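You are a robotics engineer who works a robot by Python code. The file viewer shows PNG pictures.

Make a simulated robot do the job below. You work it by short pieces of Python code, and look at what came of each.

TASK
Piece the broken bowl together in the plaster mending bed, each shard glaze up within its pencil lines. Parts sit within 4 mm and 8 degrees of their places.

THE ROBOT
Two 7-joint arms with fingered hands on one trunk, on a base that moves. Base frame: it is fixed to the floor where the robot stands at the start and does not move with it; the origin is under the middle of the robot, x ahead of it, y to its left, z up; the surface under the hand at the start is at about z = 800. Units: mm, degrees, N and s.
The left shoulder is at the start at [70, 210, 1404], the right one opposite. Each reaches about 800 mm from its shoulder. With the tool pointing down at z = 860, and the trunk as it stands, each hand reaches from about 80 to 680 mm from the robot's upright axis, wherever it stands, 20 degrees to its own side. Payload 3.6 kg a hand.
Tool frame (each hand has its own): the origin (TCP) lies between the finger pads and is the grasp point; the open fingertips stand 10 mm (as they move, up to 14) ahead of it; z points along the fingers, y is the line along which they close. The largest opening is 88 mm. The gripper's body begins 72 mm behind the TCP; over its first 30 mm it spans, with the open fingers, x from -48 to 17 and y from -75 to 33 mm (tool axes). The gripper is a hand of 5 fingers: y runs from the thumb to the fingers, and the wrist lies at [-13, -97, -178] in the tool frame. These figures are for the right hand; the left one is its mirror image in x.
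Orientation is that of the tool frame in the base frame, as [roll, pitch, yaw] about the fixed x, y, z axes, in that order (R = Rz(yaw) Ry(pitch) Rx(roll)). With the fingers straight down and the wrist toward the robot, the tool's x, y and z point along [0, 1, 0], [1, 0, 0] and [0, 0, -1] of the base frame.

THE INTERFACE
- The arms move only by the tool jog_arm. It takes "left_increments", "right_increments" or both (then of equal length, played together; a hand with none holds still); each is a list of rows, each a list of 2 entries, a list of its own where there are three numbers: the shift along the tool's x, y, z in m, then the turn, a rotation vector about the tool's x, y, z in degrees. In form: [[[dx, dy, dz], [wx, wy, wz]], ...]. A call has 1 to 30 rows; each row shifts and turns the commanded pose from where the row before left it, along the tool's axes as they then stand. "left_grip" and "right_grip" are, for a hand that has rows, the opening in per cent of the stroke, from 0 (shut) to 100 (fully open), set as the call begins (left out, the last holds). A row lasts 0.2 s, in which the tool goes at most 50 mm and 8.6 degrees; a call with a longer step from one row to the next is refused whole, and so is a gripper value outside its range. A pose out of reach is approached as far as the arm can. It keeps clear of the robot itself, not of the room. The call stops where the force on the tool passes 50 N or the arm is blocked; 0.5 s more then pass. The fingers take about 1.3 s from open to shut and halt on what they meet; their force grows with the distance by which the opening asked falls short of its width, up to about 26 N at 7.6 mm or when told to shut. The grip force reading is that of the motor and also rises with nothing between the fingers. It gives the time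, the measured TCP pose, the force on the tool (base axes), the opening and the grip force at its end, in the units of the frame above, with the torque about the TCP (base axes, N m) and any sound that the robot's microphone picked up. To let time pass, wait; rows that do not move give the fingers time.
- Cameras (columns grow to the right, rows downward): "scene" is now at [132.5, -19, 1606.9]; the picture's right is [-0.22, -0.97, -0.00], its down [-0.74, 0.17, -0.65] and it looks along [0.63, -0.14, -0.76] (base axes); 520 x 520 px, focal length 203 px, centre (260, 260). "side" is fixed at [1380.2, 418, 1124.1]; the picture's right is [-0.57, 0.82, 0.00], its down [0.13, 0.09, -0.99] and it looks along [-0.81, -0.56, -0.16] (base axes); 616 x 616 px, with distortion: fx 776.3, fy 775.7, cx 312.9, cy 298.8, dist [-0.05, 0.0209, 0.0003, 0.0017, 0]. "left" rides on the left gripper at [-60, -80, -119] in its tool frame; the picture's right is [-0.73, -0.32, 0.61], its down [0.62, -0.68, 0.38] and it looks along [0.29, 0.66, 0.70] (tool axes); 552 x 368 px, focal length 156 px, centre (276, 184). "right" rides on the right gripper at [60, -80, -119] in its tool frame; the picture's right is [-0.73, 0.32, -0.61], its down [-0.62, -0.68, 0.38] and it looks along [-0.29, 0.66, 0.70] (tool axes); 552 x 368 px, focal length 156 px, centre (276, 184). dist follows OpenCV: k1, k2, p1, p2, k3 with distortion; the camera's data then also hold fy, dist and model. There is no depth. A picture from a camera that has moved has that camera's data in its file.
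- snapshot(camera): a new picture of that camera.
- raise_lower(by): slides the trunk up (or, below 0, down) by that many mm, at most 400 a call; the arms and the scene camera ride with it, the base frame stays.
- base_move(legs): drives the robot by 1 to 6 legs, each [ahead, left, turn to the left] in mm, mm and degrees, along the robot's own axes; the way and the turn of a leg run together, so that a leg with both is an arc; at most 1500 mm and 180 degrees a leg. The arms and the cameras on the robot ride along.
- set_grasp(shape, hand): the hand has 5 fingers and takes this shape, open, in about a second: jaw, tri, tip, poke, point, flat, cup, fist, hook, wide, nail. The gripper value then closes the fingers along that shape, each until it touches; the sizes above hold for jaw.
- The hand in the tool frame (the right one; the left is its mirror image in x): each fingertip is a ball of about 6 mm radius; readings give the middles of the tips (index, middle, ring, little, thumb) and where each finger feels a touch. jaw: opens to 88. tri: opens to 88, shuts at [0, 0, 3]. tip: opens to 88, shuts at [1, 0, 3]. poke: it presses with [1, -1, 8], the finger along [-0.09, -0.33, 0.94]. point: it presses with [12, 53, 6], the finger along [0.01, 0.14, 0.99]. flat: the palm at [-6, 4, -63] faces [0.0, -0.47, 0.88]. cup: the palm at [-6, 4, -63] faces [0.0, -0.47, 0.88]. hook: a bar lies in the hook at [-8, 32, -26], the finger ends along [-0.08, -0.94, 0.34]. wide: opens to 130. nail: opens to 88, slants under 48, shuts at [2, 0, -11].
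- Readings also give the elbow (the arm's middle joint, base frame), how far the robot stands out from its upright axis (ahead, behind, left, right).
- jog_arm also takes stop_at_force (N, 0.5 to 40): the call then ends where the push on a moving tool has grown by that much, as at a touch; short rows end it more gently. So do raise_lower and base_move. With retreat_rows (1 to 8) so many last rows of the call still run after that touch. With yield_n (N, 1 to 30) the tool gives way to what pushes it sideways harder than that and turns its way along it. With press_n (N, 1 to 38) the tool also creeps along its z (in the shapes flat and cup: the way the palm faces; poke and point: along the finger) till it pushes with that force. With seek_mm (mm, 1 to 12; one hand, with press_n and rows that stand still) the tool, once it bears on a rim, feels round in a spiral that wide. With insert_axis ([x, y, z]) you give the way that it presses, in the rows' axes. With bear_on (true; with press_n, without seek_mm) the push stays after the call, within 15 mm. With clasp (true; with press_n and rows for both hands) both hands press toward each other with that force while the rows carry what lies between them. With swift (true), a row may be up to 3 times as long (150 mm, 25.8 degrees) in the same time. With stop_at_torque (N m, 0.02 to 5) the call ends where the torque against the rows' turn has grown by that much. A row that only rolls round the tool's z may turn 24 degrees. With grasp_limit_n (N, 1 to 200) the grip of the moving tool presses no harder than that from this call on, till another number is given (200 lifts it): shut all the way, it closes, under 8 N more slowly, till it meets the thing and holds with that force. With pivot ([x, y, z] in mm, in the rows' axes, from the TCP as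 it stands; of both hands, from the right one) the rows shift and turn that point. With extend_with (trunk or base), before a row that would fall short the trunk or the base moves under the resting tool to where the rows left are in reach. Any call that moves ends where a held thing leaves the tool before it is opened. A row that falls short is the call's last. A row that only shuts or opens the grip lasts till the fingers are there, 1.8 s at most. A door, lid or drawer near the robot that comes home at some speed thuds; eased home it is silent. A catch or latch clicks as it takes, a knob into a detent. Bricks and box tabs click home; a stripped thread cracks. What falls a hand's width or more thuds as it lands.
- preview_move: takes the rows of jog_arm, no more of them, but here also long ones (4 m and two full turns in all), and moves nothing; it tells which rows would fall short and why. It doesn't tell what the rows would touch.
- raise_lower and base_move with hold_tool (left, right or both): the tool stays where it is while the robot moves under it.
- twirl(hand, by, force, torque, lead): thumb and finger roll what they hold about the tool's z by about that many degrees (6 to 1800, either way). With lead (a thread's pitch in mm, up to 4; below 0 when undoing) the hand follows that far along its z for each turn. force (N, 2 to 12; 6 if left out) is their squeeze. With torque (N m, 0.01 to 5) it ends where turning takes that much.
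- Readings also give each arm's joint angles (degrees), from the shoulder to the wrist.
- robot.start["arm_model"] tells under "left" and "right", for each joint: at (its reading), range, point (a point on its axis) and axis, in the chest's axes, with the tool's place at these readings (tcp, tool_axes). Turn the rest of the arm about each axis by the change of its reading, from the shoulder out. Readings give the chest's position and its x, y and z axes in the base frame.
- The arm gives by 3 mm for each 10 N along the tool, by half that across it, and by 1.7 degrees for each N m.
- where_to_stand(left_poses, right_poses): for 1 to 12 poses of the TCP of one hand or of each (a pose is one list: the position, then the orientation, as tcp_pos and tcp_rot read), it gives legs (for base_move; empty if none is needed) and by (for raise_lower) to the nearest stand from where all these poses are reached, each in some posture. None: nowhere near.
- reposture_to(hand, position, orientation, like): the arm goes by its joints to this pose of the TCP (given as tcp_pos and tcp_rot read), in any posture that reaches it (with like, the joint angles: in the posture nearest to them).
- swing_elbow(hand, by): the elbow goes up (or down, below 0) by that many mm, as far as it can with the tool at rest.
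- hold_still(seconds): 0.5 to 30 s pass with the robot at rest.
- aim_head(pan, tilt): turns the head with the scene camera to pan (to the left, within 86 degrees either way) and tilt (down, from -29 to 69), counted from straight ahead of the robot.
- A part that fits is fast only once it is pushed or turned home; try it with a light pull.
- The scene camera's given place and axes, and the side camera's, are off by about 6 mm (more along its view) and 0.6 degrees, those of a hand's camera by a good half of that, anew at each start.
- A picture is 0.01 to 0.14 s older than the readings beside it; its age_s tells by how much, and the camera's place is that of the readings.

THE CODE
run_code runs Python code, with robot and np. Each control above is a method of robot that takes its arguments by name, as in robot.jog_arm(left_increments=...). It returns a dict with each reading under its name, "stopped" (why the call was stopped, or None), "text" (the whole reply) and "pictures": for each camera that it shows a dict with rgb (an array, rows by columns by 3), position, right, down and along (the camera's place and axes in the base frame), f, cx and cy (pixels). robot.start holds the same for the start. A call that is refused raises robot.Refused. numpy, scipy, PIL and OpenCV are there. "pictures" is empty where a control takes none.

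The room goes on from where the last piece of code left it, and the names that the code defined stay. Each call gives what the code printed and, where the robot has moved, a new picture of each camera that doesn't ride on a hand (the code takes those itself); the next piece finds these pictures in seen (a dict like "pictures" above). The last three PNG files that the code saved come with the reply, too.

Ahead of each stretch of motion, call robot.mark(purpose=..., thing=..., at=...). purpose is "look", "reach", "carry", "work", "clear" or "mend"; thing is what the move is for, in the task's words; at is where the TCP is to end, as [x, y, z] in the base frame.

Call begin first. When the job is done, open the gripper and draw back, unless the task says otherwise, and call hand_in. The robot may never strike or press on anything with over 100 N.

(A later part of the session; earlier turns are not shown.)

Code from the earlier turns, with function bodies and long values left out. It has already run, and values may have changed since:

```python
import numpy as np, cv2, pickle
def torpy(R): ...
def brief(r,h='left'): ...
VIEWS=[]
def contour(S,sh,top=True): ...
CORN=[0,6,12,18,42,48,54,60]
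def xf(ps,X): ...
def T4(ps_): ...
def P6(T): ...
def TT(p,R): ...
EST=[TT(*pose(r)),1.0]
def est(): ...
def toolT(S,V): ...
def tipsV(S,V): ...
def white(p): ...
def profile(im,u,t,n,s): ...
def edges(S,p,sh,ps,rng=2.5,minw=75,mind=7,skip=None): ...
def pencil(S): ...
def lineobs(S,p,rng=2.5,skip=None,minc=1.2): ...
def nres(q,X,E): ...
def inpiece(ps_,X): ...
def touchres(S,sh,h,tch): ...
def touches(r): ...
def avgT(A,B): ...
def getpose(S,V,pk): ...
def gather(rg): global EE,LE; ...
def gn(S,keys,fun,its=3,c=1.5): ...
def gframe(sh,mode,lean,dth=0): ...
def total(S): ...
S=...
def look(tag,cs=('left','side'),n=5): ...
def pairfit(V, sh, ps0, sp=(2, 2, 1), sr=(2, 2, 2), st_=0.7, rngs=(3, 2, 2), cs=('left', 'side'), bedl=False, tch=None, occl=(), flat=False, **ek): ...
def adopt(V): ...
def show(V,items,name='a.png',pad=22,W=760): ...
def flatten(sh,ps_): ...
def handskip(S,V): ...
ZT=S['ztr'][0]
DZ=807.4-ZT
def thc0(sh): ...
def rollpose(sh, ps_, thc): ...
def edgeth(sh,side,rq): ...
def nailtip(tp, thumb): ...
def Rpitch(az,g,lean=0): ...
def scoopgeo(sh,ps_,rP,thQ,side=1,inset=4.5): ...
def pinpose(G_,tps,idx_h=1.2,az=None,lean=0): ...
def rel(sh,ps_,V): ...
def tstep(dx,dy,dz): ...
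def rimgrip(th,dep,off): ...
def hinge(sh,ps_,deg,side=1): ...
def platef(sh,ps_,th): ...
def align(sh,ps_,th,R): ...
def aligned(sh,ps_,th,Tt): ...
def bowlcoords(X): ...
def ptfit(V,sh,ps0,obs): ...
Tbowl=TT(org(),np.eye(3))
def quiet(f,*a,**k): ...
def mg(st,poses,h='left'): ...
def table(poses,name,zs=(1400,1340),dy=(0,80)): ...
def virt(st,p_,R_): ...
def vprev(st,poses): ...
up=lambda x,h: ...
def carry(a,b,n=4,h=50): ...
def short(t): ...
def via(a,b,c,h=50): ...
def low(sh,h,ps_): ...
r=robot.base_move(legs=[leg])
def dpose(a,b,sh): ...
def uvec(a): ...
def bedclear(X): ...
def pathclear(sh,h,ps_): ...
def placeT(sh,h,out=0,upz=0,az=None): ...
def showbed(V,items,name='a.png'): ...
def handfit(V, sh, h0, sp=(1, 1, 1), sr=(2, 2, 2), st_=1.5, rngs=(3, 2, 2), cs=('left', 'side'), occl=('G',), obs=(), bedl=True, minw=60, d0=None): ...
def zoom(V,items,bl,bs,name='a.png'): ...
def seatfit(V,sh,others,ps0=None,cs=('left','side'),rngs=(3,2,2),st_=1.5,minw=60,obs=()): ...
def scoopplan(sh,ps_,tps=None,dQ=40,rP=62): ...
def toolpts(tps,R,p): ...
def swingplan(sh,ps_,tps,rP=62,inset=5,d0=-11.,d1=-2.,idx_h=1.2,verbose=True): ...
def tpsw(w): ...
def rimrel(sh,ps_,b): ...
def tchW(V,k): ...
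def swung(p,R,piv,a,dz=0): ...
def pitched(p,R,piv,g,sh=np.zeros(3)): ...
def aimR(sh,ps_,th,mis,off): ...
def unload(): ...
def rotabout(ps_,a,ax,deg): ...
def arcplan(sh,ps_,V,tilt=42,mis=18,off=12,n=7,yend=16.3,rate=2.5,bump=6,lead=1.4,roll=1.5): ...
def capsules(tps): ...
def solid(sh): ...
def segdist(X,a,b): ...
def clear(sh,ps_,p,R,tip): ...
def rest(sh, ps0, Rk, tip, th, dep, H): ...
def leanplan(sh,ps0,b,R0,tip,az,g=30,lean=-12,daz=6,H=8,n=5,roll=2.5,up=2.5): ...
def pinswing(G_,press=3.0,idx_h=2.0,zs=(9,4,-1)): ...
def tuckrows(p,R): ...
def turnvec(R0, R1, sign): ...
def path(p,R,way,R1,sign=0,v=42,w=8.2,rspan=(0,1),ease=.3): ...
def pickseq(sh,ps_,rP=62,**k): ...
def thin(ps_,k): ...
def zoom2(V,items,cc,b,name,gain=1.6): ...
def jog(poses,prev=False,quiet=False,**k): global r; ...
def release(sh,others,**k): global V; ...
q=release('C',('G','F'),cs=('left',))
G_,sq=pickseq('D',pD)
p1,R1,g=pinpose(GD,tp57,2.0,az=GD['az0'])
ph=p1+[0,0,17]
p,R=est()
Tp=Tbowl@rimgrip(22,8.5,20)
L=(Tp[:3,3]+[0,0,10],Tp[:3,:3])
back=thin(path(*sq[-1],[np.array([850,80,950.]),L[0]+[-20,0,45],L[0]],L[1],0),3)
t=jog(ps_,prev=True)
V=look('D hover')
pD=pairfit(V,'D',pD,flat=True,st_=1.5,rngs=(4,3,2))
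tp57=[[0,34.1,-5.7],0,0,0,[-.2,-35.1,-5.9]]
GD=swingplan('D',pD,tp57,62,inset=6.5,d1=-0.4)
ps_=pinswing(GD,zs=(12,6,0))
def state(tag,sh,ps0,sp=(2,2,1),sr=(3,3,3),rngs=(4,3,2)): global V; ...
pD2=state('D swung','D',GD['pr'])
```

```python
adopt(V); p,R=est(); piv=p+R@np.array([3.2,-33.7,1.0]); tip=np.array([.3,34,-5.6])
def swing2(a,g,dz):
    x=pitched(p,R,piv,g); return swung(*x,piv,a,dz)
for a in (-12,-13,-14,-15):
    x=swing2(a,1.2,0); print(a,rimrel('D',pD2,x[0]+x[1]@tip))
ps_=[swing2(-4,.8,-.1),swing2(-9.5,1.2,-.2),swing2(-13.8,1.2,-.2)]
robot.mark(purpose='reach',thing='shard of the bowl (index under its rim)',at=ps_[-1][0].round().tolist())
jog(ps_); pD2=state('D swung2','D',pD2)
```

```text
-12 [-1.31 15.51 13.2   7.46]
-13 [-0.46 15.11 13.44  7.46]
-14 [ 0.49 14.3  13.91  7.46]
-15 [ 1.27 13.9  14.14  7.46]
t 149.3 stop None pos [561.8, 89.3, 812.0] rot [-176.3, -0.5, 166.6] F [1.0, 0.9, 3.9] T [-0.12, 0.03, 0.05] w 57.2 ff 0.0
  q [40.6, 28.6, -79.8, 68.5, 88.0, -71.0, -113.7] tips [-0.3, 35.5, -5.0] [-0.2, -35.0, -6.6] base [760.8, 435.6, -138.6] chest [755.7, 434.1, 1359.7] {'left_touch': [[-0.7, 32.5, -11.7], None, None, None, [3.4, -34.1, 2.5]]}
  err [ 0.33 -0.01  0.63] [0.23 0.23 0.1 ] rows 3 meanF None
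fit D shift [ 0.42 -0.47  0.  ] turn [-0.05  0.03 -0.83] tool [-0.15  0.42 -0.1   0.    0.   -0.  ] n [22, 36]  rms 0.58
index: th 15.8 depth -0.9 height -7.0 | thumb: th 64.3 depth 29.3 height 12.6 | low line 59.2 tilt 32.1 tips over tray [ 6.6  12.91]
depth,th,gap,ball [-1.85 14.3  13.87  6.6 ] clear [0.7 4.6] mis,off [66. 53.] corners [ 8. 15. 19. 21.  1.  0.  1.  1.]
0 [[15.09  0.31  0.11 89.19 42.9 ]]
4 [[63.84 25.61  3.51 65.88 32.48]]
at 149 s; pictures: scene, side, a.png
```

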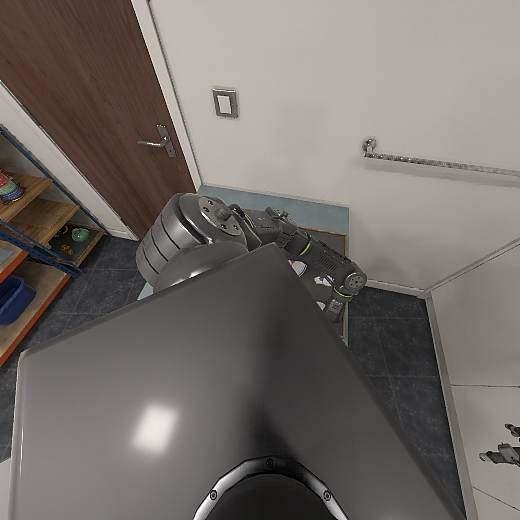

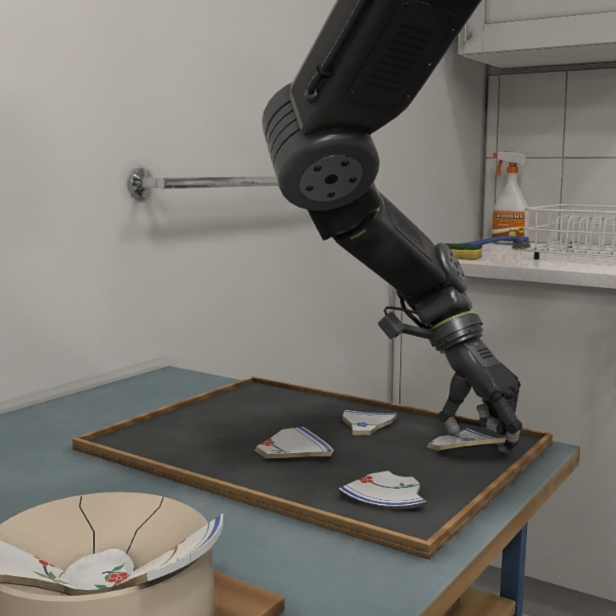

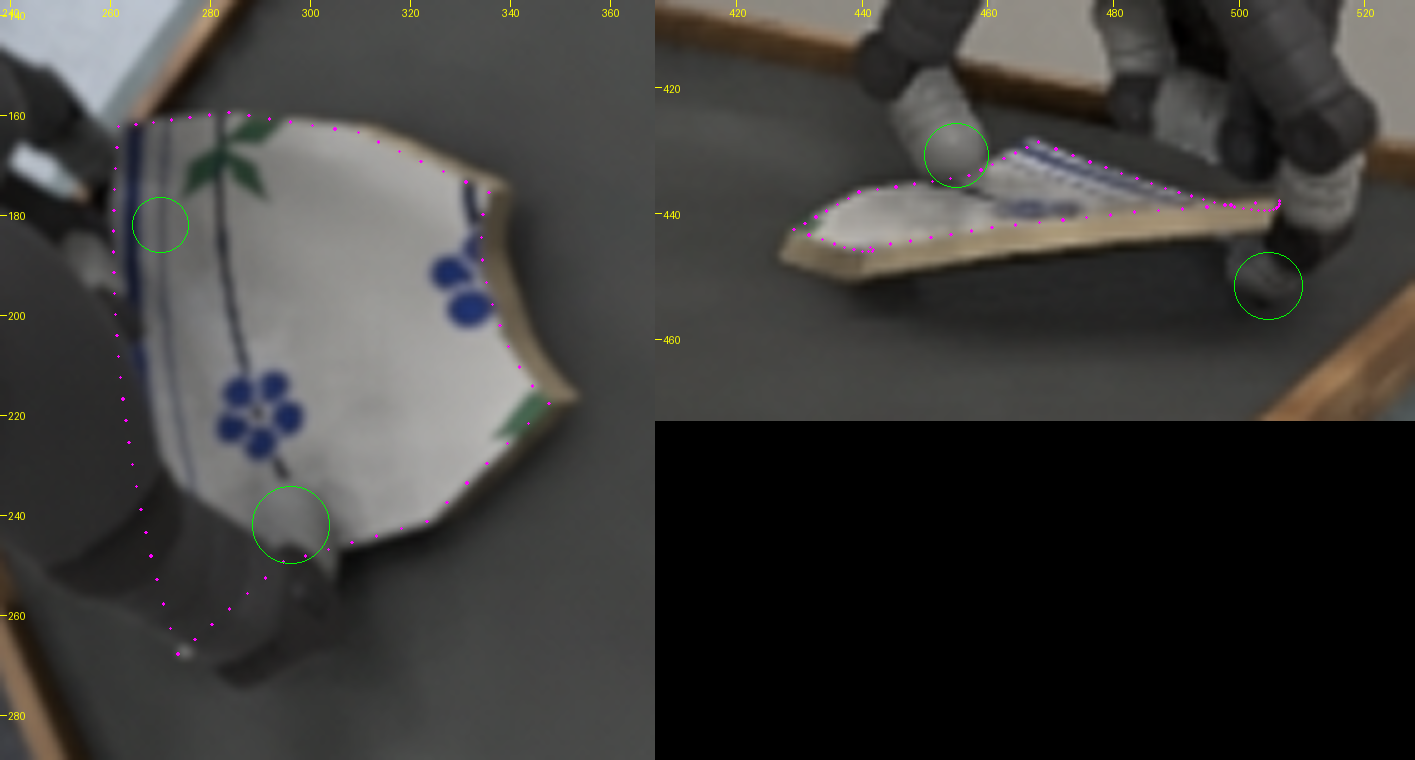

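```python
adopt(V); p,R=est(); cmds=tuckrows(p,R); assert jog(cmds,prev=True).startswith('every')
robot.mark(purpose='reach',thing='shard of the bowl (index under its rim)',at=cmds[-1][0].round().tolist())
jog(cmds,left_grip=40,grasp_limit_n=4); pD3=state('D tuck','D',pD2,sp=(3,3,2),sr=(4,4,4),rngs=(5,3,2))
```

```text
t 150.4 stop None pos [560.1, 81.9, 808.6] rot [-177.8, -0.4, 166.5] F [0.0, -0.5, -0.4] T [0.02, 0.06, -0.01] w 41.4 ff 4.0
  q [43.2, 27.7, -83.7, 64.2, 93.4, -70.3, -117.3] tips [-0.2, 26.1, -10.6] [0.0, -26.2, -10.7] base [760.8, 435.6, -138.6] chest [755.4, 433.9, 1360.2] {'left_touch': [[0.0, 26.6, -14.7], [8.3, 24.6, -19.0], None, None, None]}
  err [ 0.65 -0.86 -0.36] [ 0.06  0.08 -0.03] rows 3 meanF None
fit D shift [-0.7  -5.29  4.62] turn [ 1.59 -3.05 -2.53] tool [ 0.13 -0.16 -0.07  0.    0.   -0.  ] n [5, 23]  rms 0.66
index: th 22.0 depth 5.8 height -3.7 | thumb: th 58.3 depth 29.4 height 9.6 | low line 63.8 tilt 34.4 tips over tray [10.84 12.97]
depth,th,gap,ball [ 5.43 20.74 15.47 10.84] clear [-1.9 -0.9] mis,off [68. 58.] corners [15. 22. 26. 28.  2.  3.  5.  5.]
0 [[20.76  4.88 -0.16 85.44 40.27]]
1 [[23.9  -0.58  6.11 86.79 48.47]]
at 151 s; pictures: scene, side, a.png
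```

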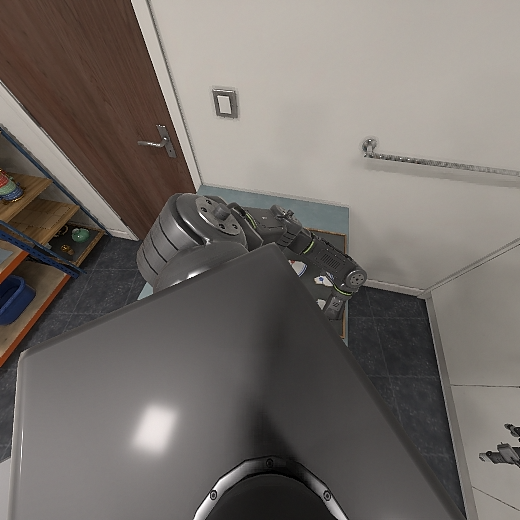

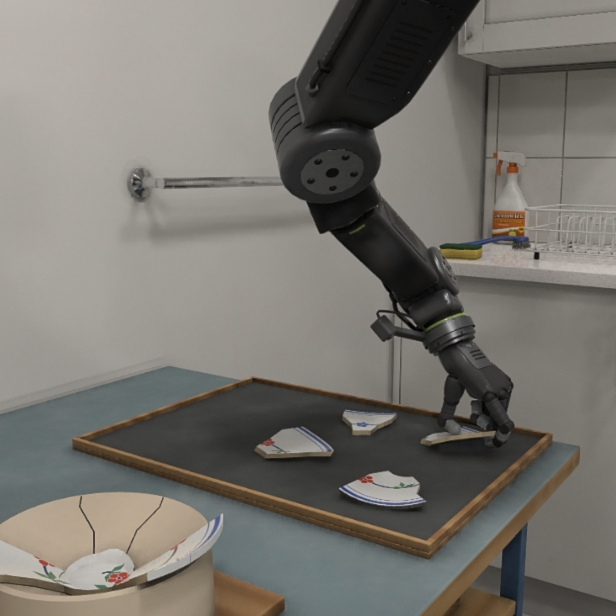

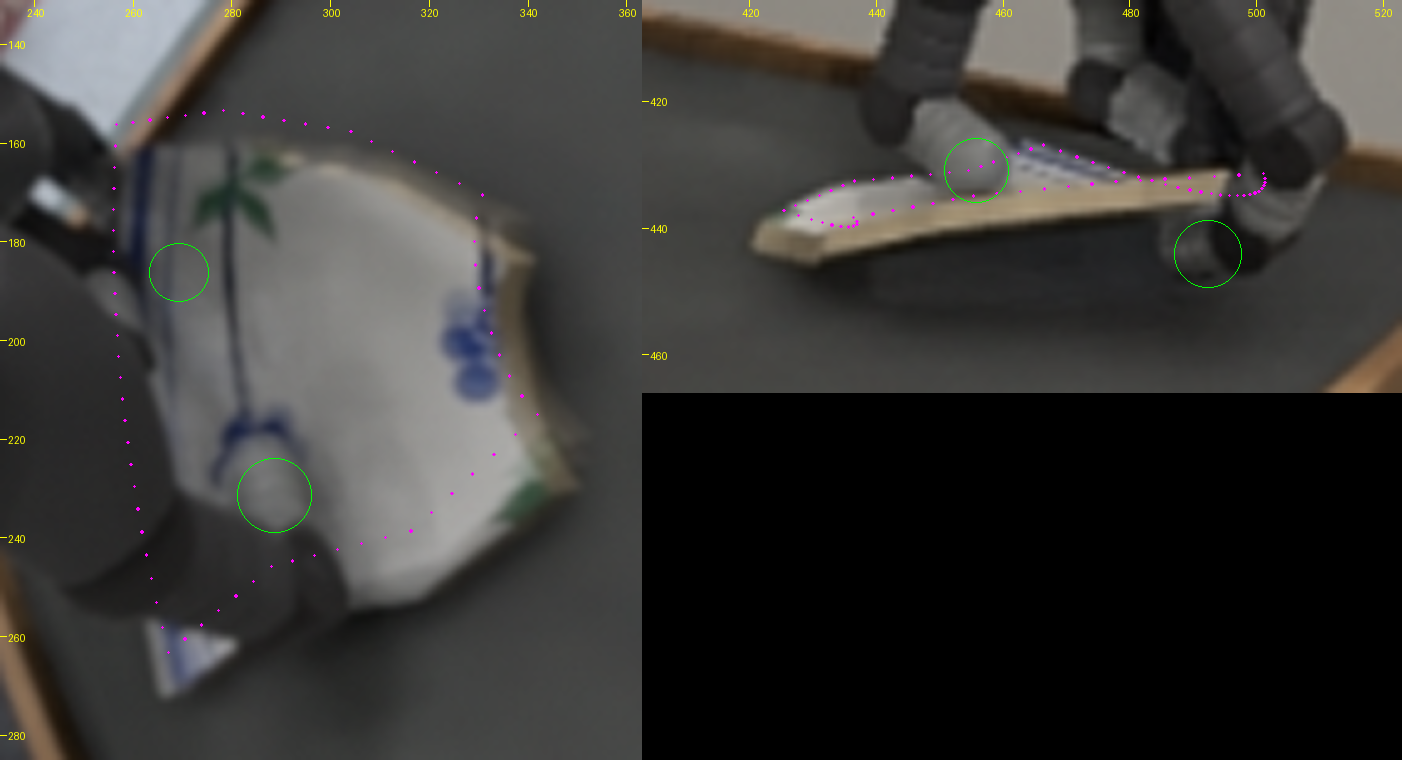

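```python
x=robot.snapshot(camera='left'); print({k:x[k] for k in x if k.startswith('left_') or k=='time'})
for k in x:
    if k.startswith('left_'): r[k]=x[k]
pD3=state('D tuck b','D',pD3,sp=(4,4,3),sr=(6,6,6),rngs=(8,6,4,3,2))
```

```text
{}
fit D shift [-4.97 -6.08 -3.14] turn [ 1.7   1.72 -2.58] tool [ 0.52 -0.33 -0.25  0.    0.01  0.  ] n [25, 27]  rms 0.65
index: th 17.9 depth 2.9 height -4.9 | thumb: th 50.7 depth 32.3 height 11.7 | low line 65.7 tilt 32.2 tips over tray [10.52 12.65]
depth,th,gap,ball [ 2.11 16.31 16.33 10.52] clear [-0.7 -0.5] mis,off [66. 51.] corners [10. 17. 23. 25. -0. -0.  0.  0.]
0 [[16.65  1.73 -1.39 88.77 40.87]]
1 [[19.95 -3.27  4.93 89.7  48.88]]
at 151 s; pictures: a.png
```

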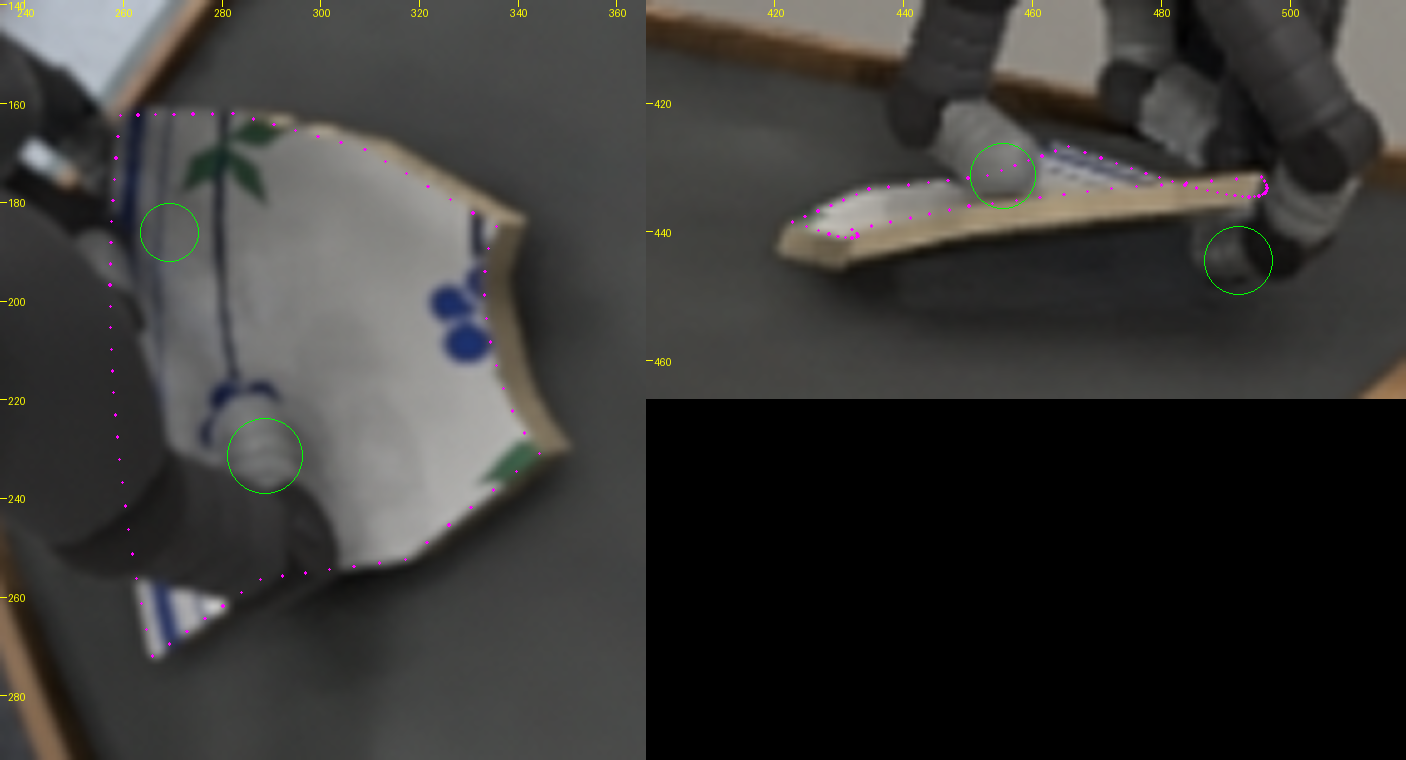

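```python
adopt(V); p,R=est(); azc=np.degrees(np.arctan2(R[1,1],R[0,1])); tipc=np.array([-.3,26.5,-10.6])
l_,pD5=leanplan('D',pD3,p+R@np.array([-.2,26.1,-10.6]),R,tipc,azc,g=33,lean=-15,daz=7,H=7,n=6,roll=3.,up=0.5); pe,Re=l_[-1]
pc=pe+Re@[0,19,.6]; K=pc+np.array([[8,38,-26.3],[22,34,-32],[35,25,-38],[-2,36,-33]])@Re.T; print(K-[0,0,ZT+DZ])
t=jog(l_+[(pc,Re)],prev=True); print(t[:100]); assert t.startswith('every')
robot.mark(purpose='reach',thing='shard of the bowl (raise its rim on the index)',at=pe.round().tolist())
jog(l_,left_grip=49,grasp_limit_n=4); pD6=state('D lean','D',pD5,sp=(3,3,3),sr=(6,6,6),rngs=(6,4,3,2))
```

```text
tilt 31 mis,off [33. 28.] ball 19.350102282882176 knuckles [24.   27.76 34.7 ]
[[556.84 136.67  13.17]
 [541.68 136.04  16.93]
 [526.96 131.44  23.87]
 [565.08 139.01  21.86]]
every row is in reach
left fingertips at the last pose, as now bent (base frame): [[568.0, 116.0, 81
t 152.6 stop None pos [564.6, 75.6, 830.5] rot [-146.2, 12.4, -178.6] F [-0.1, 0.2, -1.1] T [0.0, 0.0, 0.03] w 43.3 ff 0.0
  q [51.9, 25.2, -99.5, 81.2, 65.1, -71.5, -65.1] tips [0.9, 26.5, -10.9] [-0.3, -28.3, -11.5] base [760.8, 435.6, -138.6] chest [757.4, 433.8, 1360.5] {'left_touch': [[1.2, 25.6, -14.4], [7.3, 31.1, -20.3], None, None, None]}
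  err [ 0.23  0.36 -2.03] [ 0.11  0.14 -0.43] rows 6 meanF None
fit D shift [ 0.05  0.36 -0.1 ] turn [ 0.5  -0.02  0.18] tool [-0.   -0.02  0.01 -0.    0.   -0.  ] n [1, 0]  rms 0.04
index: th 19.8 depth 4.4 height -3.4 | thumb: th 29.9 depth 32.3 height 42.7 | low line 79.6 tilt 32.6 tips over tray [18.67 49.25]
depth,th,gap,ball [ 3.48 18.33 23.59 18.67] clear [-2.2 -0.5] mis,off [32. 28.] corners [13. 23. 31. 36. -1. -0. -1. -0.]
0 [[19.09  2.22 -0.72 88.   41.19]]
1 [[20.32 -7.66 -1.54 96.84 45.68]]
at 153 s; pictures: scene, side, a.png
```

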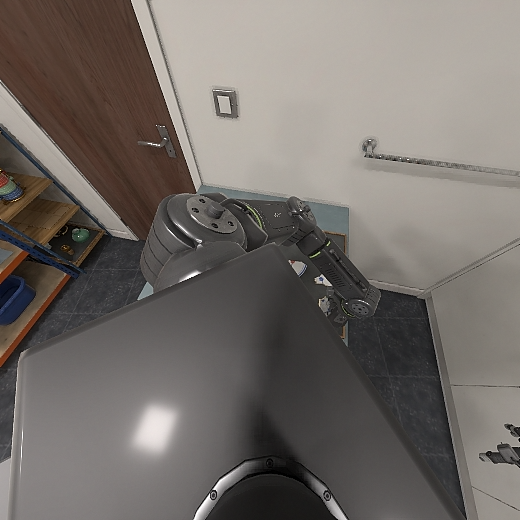

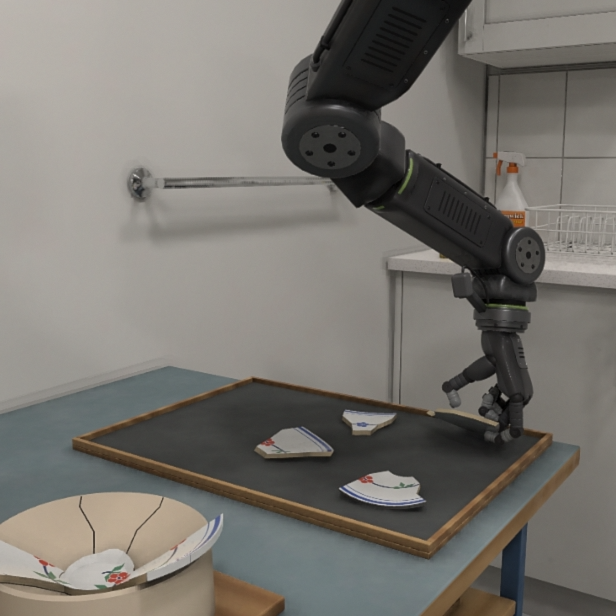

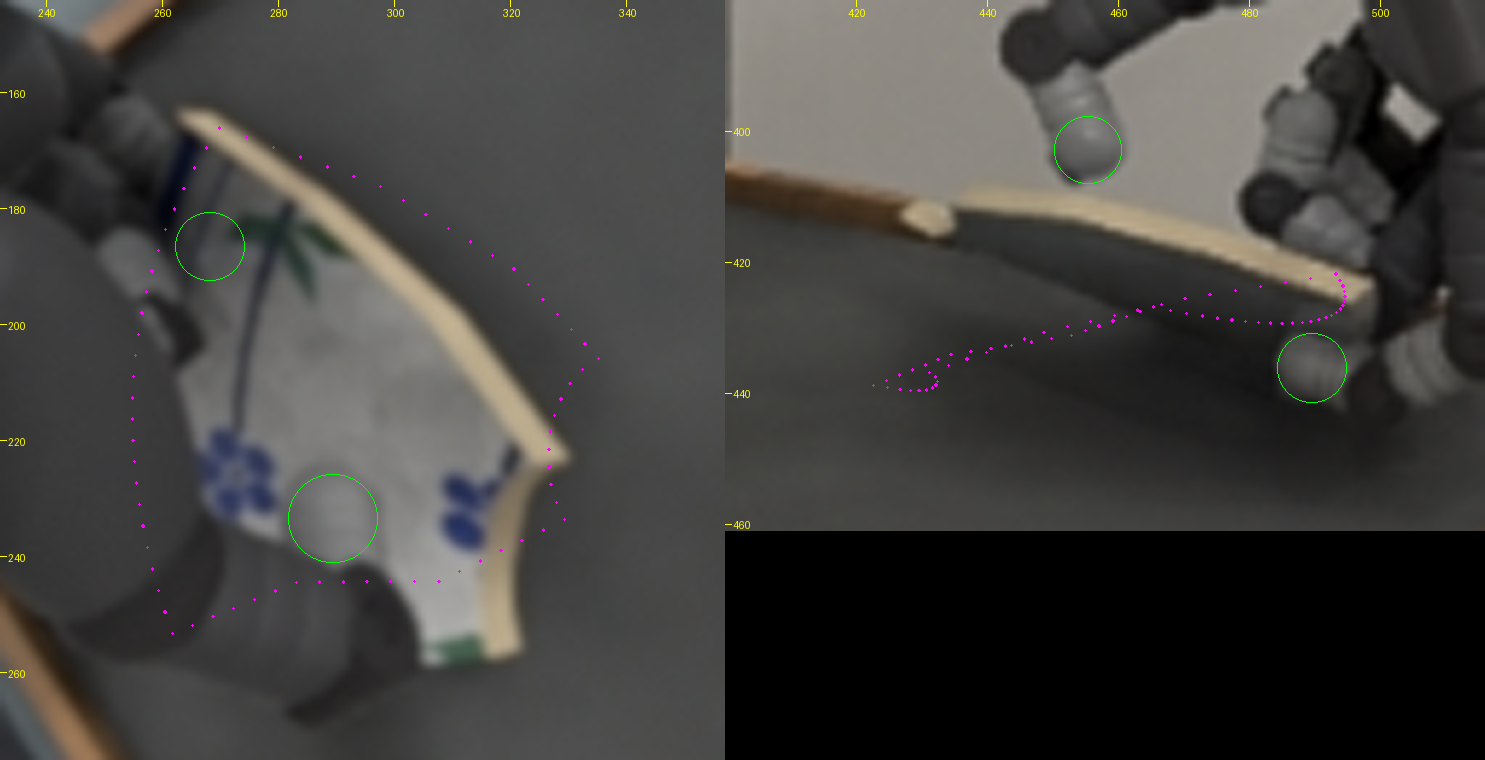

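```python
S.pop(V['id'],None)
g2=ptfit(V,'D',P6(EST[0]@np.linalg.inv(toolT(S,VIEWS[-2]))@T4(pD3)),[('left','Ri',(323,223.5)),('left','Li',(315.2,257.1)),('left','Rr',(262.7,163.8)),('side','Rr',(498.8,422.9)),('side','Ri',(435.4,409))])
pD6=pairfit(V,'D',g2,cs=('left',),sp=(1.5,1.5,1.5),sr=(2,2,2),rngs=(2,2)); rel('D',pD6,V); print(align('D',pD6,20,est()[1]),(xf(pD6,contour(S,'D',False))[:,2]-ZT)[CORN].round())
X=bowlcoords(inpiece(pD6,tipsV(S,V)[0]-[0,0,DZ]))[0]; assert X[1]>2.5,X
p,R=est()
ps_=[(p+R@np.array([0,y,0.0])+[0,0,u],R) for y,u in ((3.5,1),(7,2),(10,3),(12,3.5),(13,3.5))]
t=jog(ps_,prev=True); assert t.startswith('every')
robot.mark(purpose='reach',thing='shard of the bowl (pinch its rim)',at=ps_[-1][0].round().tolist())
jog(ps_,left_grip=0,grasp_limit_n=7)
V=look('D closed'); show(V,[xf(pD5,contour(S,'D'))],pad=30)
```

```text
pt res [ 1.34  0.88 -0.01 -0.    0.28  0.1   0.58 -0.07  2.19  0.59]
fit D shift [-0.33 -0.49 -0.25] turn [ 0.7  -4.22  1.57] tool [ 0.07  0.1   0.05 -0.    0.   -0.  ] n [14]  rms 0.74
index: th 19.0 depth 6.5 height -5.1 | thumb: th 22.9 depth 53.4 height 23.1 | low line 63.6 tilt 55.8 tips over tray [18.72 49.3 ]
(np.float64(58.985359935776884), np.float64(34.99740675154434)) [43. 46. 44. 38.  0. 11. 21. 30.]
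t 154.9 stop None pos [566.0, 86.3, 828.1] rot [-146.1, 12.5, -178.5] F [0.0, 0.3, -1.1] T [-0.01, -0.01, 0.02] w 25.4 ff 7.3
  q [53.6, 24.1, -103.4, 81.8, 66.5, -69.5, -62.5] tips [-2.8, 16.6, -12.4] [-2.0, -14.2, -14.0] base [760.8, 435.6, -138.6] chest [756.7, 432.7, 1360.8] {}
  err [ 0.56  0.12 -0.18] [-0.01 -0.   -0.23] rows 5 meanF None
at 156 s; pictures: scene, side, a.png
```

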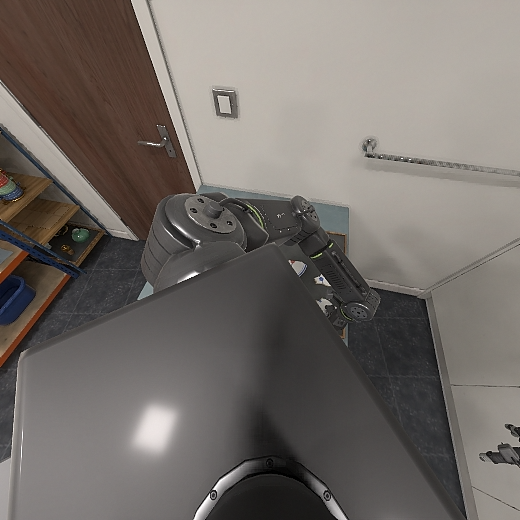

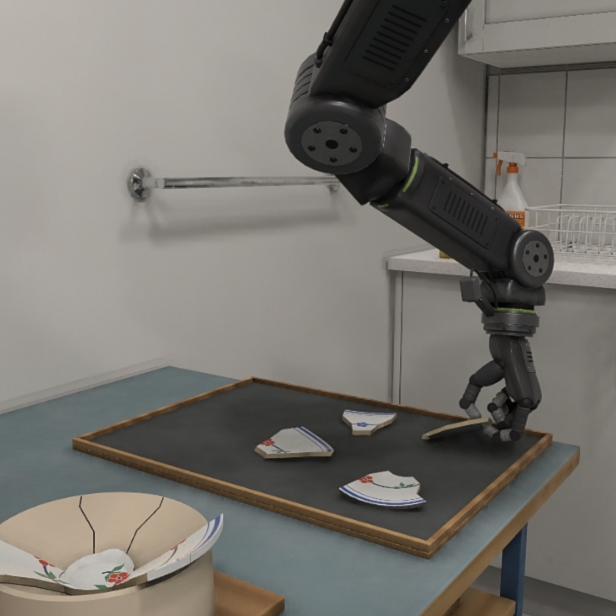

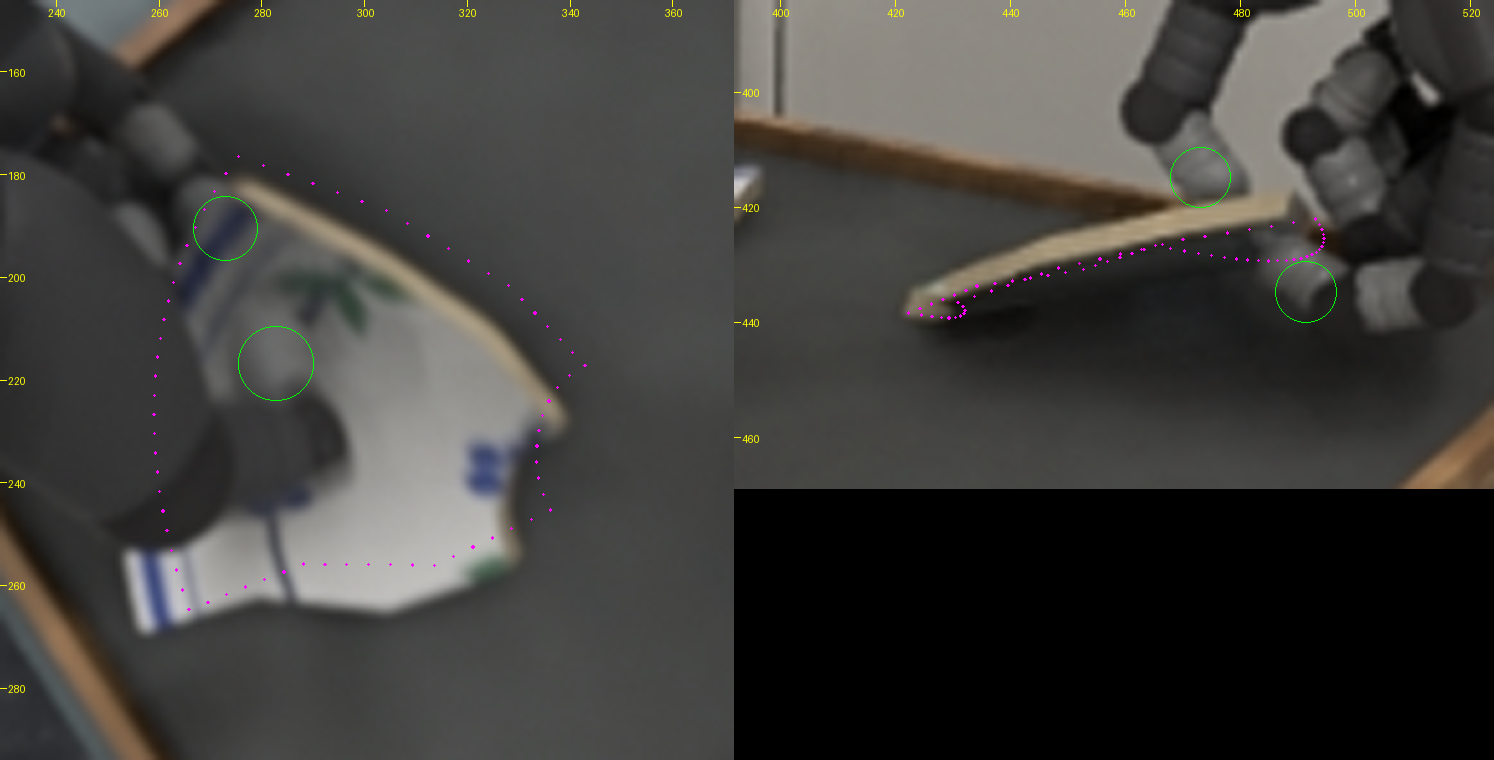

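```python
r=robot.hold_still(seconds=0.5); brief(r)
V=look('D closed b'); show(V,[xf(pD5,contour(S,'D'))],pad=30)
```

```text
t 156.1 stop None pos [566.0, 86.3, 828.2] rot [-146.1, 12.5, -178.5] F [-0.9, 0.9, -0.2] T [-0.03, -0.03, 0.0] w 9.5 ff 7.0
  q [53.6, 24.1, -103.5, 81.8, 66.5, -69.5, -62.5] tips [-2.6, 11.2, -12.1] [-1.8, -6.5, -12.6] base [760.8, 435.6, -138.6] chest [756.6, 432.8, 1360.8] {'left_touch': [[-1.6, 7.2, -14.2], None, None, None, [-4.9, -3.6, -6.5]]}
at 156 s; pictures: scene, side, a.png
```

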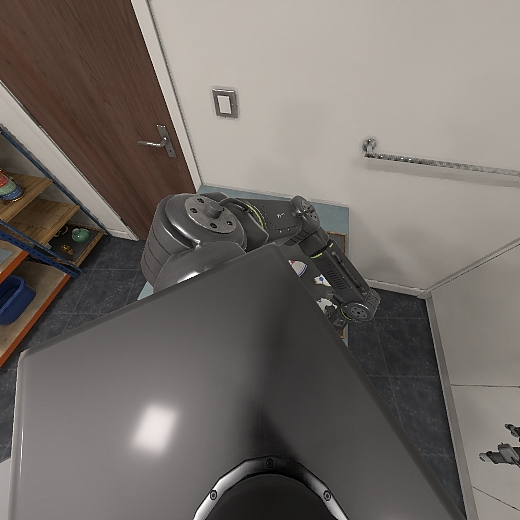

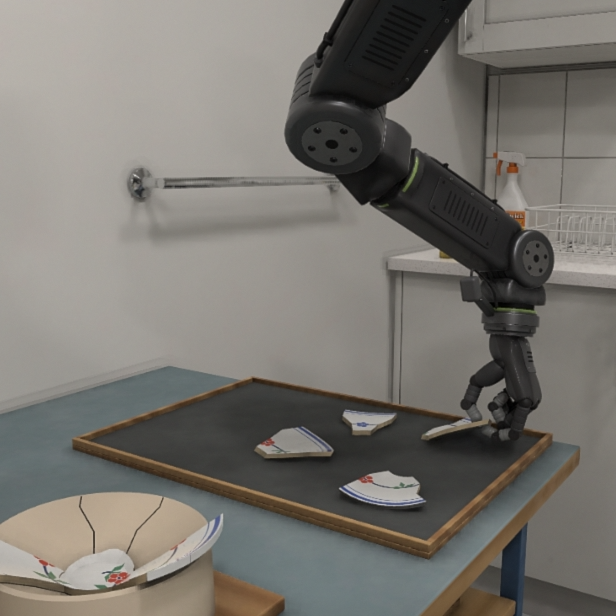

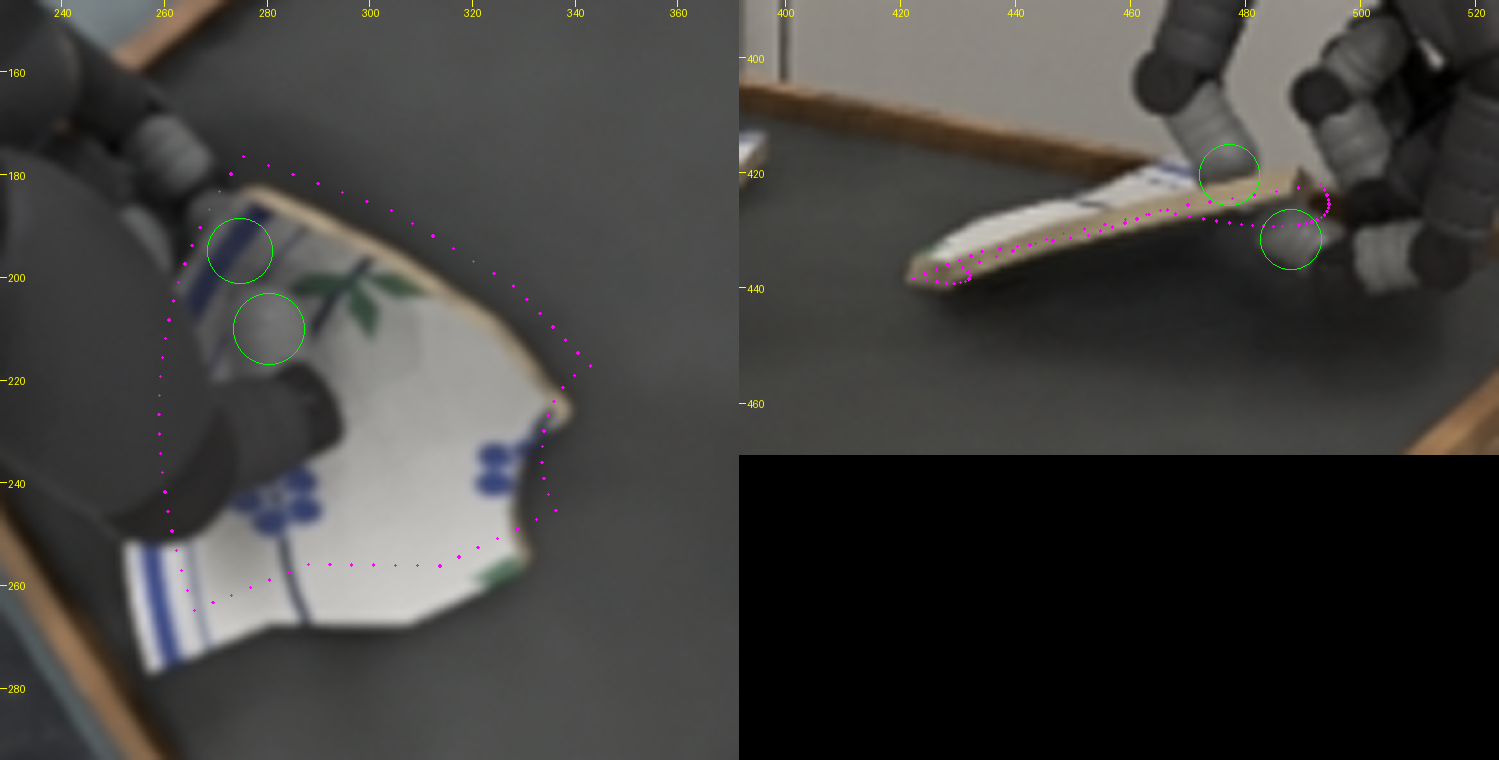

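```python
g2=ptfit(V,'D',pD5,[('left','Ri',(337,227.4)),('left','Li',(330.6,255.6)),('left','Rr',(275.8,183)),('left','Lr',(256.7,277.1)),('side','Rr',(489.4,419.8))])
pD9=pairfit(V,'D',g2,sp=(2,2,2),sr=(3,3,3),rngs=(2.5,2,2)); rel('D',pD9,V); show(V,[xf(pD9,contour(S,'D'))]); print(align('D',pD9,18,est()[1]),(xf(pD9,contour(S,'D',False))[:,2]-ZT)[CORN])
for k in (0,4): print(bowlcoords(inpiece(pD9,tchW(V,k)-[0,0,DZ])))
```

```text
pt res [ 0.83 -0.24 -0.86  0.14  0.15  0.21  0.17  0.1   0.49  0.03]
fit D shift [-1.25 -0.23  0.11] turn [-0.85 -3.27  0.75] tool [ 0.12 -0.36  0.58 -0.01  0.01  0.  ] n [35, 32]  rms 0.73
index: th 11.5 depth 5.7 height -4.1 | thumb: th 12.8 depth 14.3 height 11.3 | low line 76.5 tilt 27.2 tips over tray [25.47 35.33]
(np.float64(32.60765787017265), np.float64(22.92028385330396)) [11.64 22.06 30.49 36.27  7.45  5.54  3.13  1.28]
[[11.87  5.82  0.51 84.29 40.34]]
[[11.78 18.6   5.34 70.87 37.73]]
at 156 s; pictures: a.png
```

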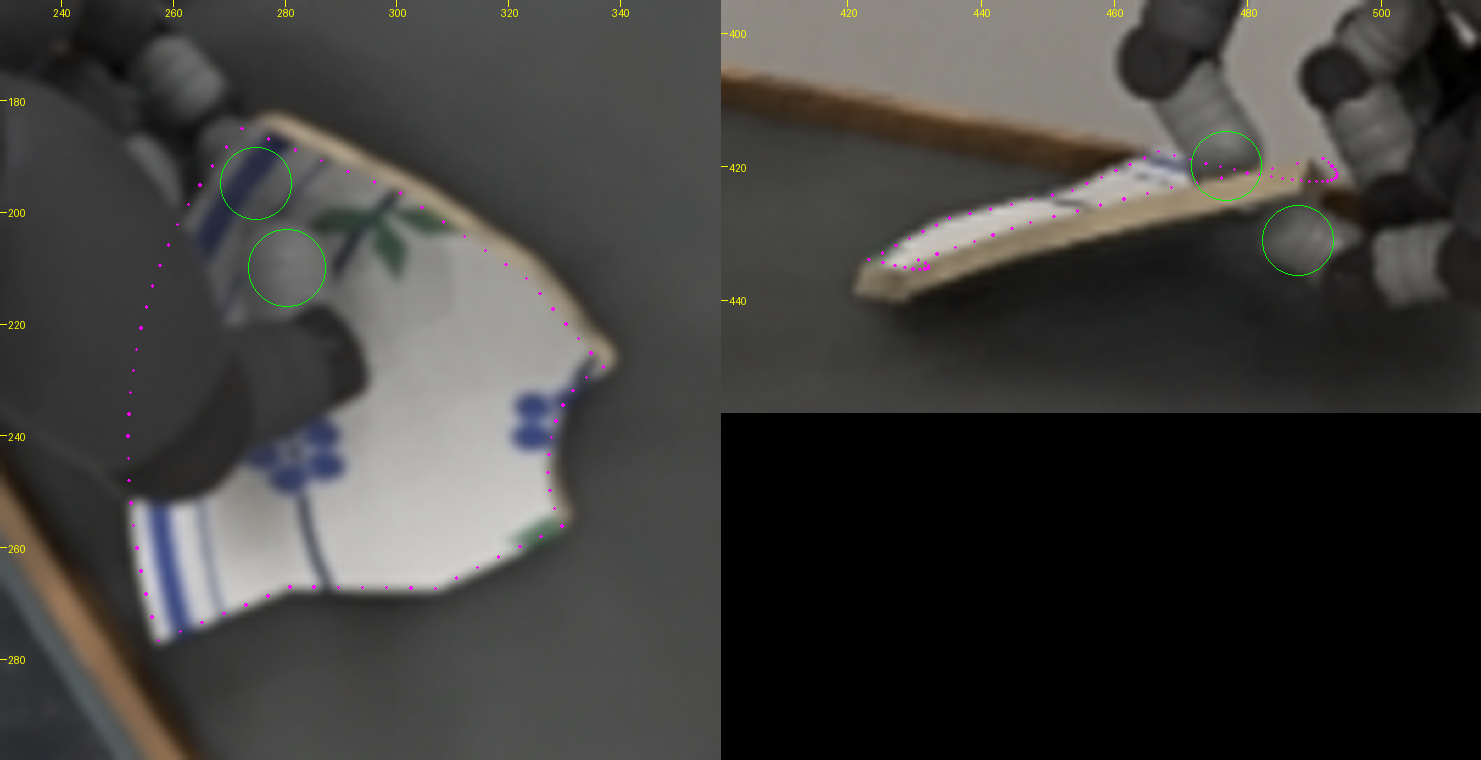

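```python
def liftup(sh,ps_,th):
    global V
    p,R=est(); s_,t_,n_=platef(sh,ps_,th); d=-s_*[1,1,0]; d/=np.linalg.norm(d)
    L=[(p+d*a+[0,0,z],R) for a,z in ((.5,2),(2,7),(4.5,14),(7.5,22),(11,31),(14,41),(16,50))]
    t=jog(L,prev=True); assert t.startswith('every'),t
    robot.mark(purpose='carry',thing='shard of the bowl (lift from the tray)',at=L[-1][0].round().tolist())
    T0=TT(p,R); jog(L,left_grip=0,grasp_limit_n=11)
    V=look(sh+' lift'); q_=P6(EST[0]@np.linalg.inv(T0)@T4(ps_)); g=aligned(sh,q_,th,EST[0])
    show(V,[xf(g,contour(S,sh))],pad=30); return g
S.pop(V['id'],None); g1=liftup('D',g2,12)
```

```text
t 158.1 stop None pos [572.6, 70.4, 880.5] rot [-146.2, 12.4, -178.6] F [-0.5, 0.0, -1.6] T [0.0, 0.0, 0.01] w 4.3 ff 11.1
  q [63.5, 29.1, -109.0, 92.3, 72.4, -69.8, -59.0] tips [-3.3, 7.8, -11.4] [-1.8, -6.4, -11.5] base [760.8, 435.6, -138.6] chest [756.8, 432.5, 1361.1] {'left_touch': [[0.4, 4.5, -8.0], None, None, None, [-1.1, -1.1, -9.2]]}
  err [ 0.85 -1.1   2.49] [ 0.06  0.09 -0.24] rows 7 meanF None
at 158 s; pictures: scene, side, a.png
```

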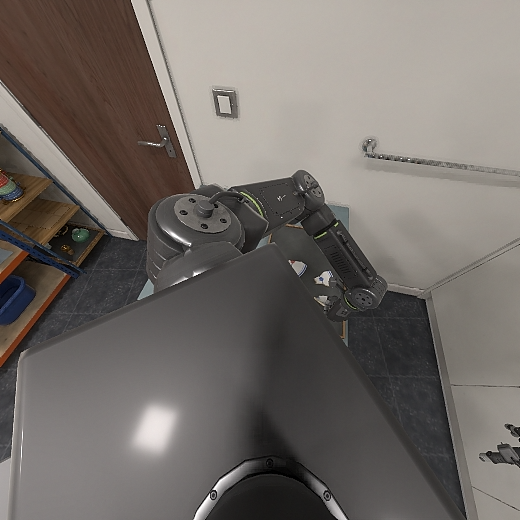

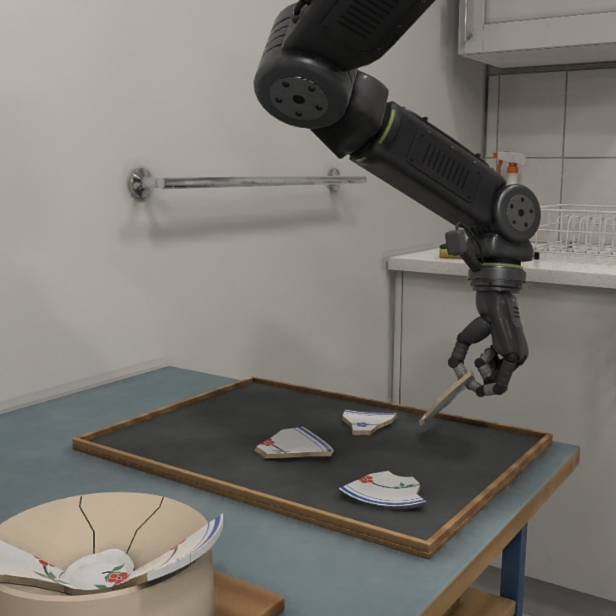

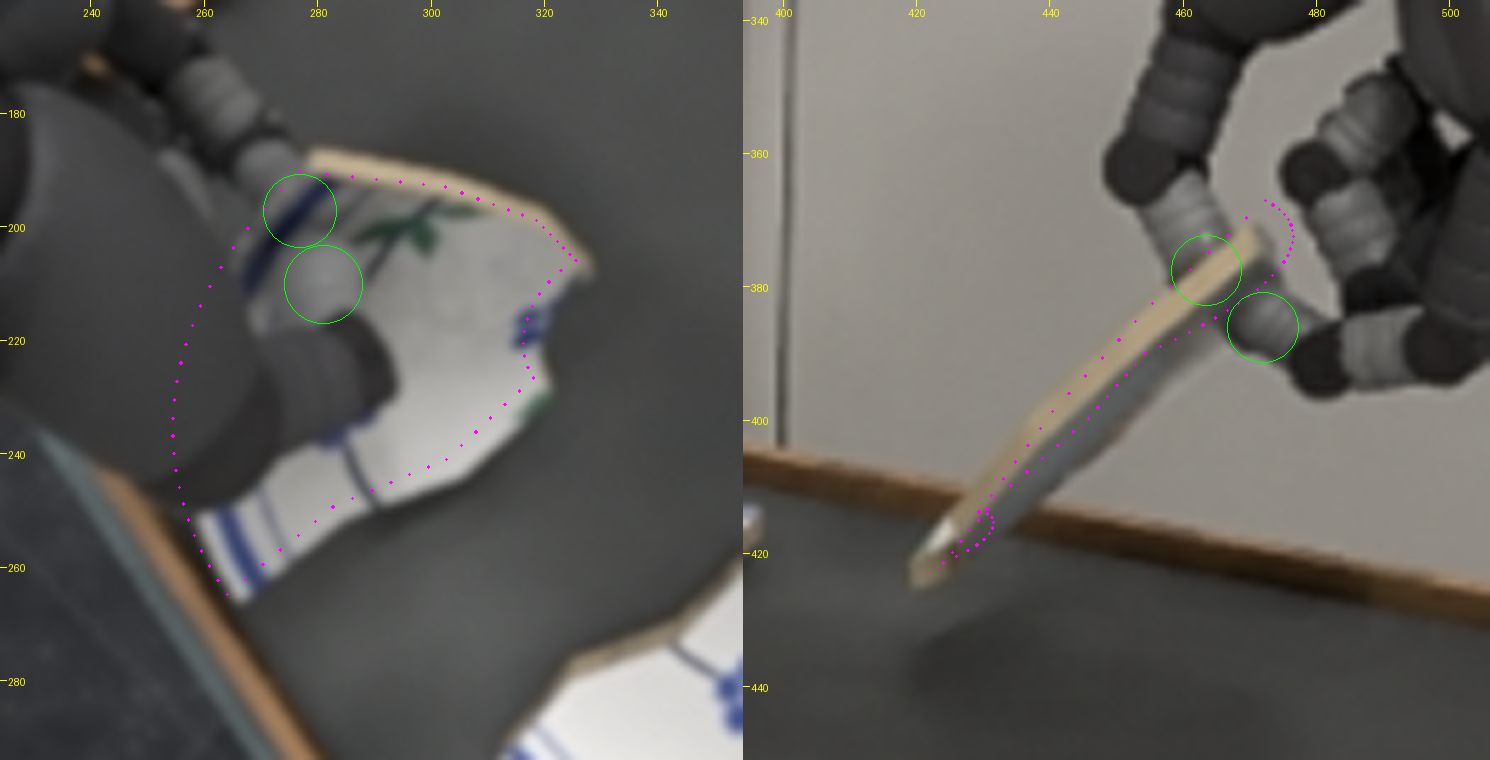

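```python
g2=ptfit(V,'D',g1,[('left','Ri',(327.2,208.3)),('left','Li',(321.3,229.9)),('left','Rr',(277.9,189.6)),('left','Lr',(266,266.5)),('side','Rr',(470,370.3)),('side','Li',(419.5,420.5))])
q=pairfit(V,'D',g2,cs=('left',),sp=(1,1,1),sr=(1.5,1.5,1.5),rngs=(2,2)); show(V,[xf(q,contour(S,'D'))]); print(align('D',q,12,est()[1]),'lowest',xf(q,contour(S,'D',False))[:,2].min()-ZT)
hD=P6(np.linalg.inv(toolT(S,V))@T4(q)); print(bowlcoords(inpiece(hD,touches(r)))); print(bowlcoords(inpiece(hD,np.array(r['left_fingertips'])[[0,4]])))
adopt(V); p,R=est(); pt,Rt=placeT('D',hD,5,10); print(pt,torpy(Rt),np.degrees(turnvec(R,Rt,0)[0]))
for way in ([p+[25,-15,35],np.array([850,-40,950.]),pt+[-50,-25,50],pt],[p+[25,-20,35],np.array([850,-90,945.]),pt+[-45,-35,50],pt]):
    ps_=path(p,R,way,Rt,0,v=46,rspan=(0,.85)); print(len(ps_),low('D',hD,ps_).round(),pathclear('D',hD,ps_).round())
    print(jog(ps_+[(pt-[0,0,12],Rt),(pt-[0,0,12]+Rt@[0,0,-28],Rt)],prev=True)[:330])
```

```text
pt res [ 0.99  0.24 -0.25 -0.08  0.84  0.5   0.05  0.27  1.68 -0.06  0.69  0.23]
fit D shift [-0.41 -0.01  0.16] turn [ 1.78 -2.    0.43] tool [ 0.19  0.   -0.08 -0.    0.   -0.  ] n [38]  rms 0.78
(np.float64(2.033978243363088), np.float64(17.58868503924005)) lowest 22.223660633194868
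[[15.83 13.14 -2.69 79.75 33.77]
 [14.61 12.73  2.97 77.12 38.8 ]]
[[12.54 11.05 -5.84 83.18 32.19]
 [13.61 10.98  8.36 75.77 44.31]]
[1119.91   32.7   884.17] [-122.43   -9.87   87.36] -94.75901020126256
20 [845. 862. 871. 878. 886. 893. 900. 905. 909. 912. 913. 913. 912. 910. 907. 905. 898. 883. 867. 855.] [356. 348. 338. 321. 299. 274. 243. 210. 175. 143. 115.  89.  64.  43.  39.  53.  58.  45.  28.  10.]
left hand would fall short: row 19, 20 (row 19: joint 3, 7 at its end (1 is at the shoulder); short by 12.0 mm and 0.0 degrees; another posture of the arm reaches the last pose; with extend_with the robot looks for a place from which the rows are in reach)
left fingertips at the last pose, as now bent (base frame): [[1158.0, 26.
21 [845. 861. 870. 876. 883. 889. 894. 899. 903. 906. 907. 908. 908. 908. 907. 906. 904. 898. 883. 867. 855.] [356. 349. 339. 323. 305. 282. 255. 227. 197. 169. 142. 114.  89.  65.  40.  39.  55.  59.  45.  27.  10.]
left hand would fall short: row 20, 21 (row 20: joint 7 at its end (1 is at the shoulder); short by 16.0 mm and 0.0 degrees; another posture of the arm reaches the last pose; with extend_with the robot looks for a place from which the rows are in reach)
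left fingertips at the last pose, as now bent (base frame): [[1158.0, 26.0,
at 158 s; pictures: scene, side, a.png
```

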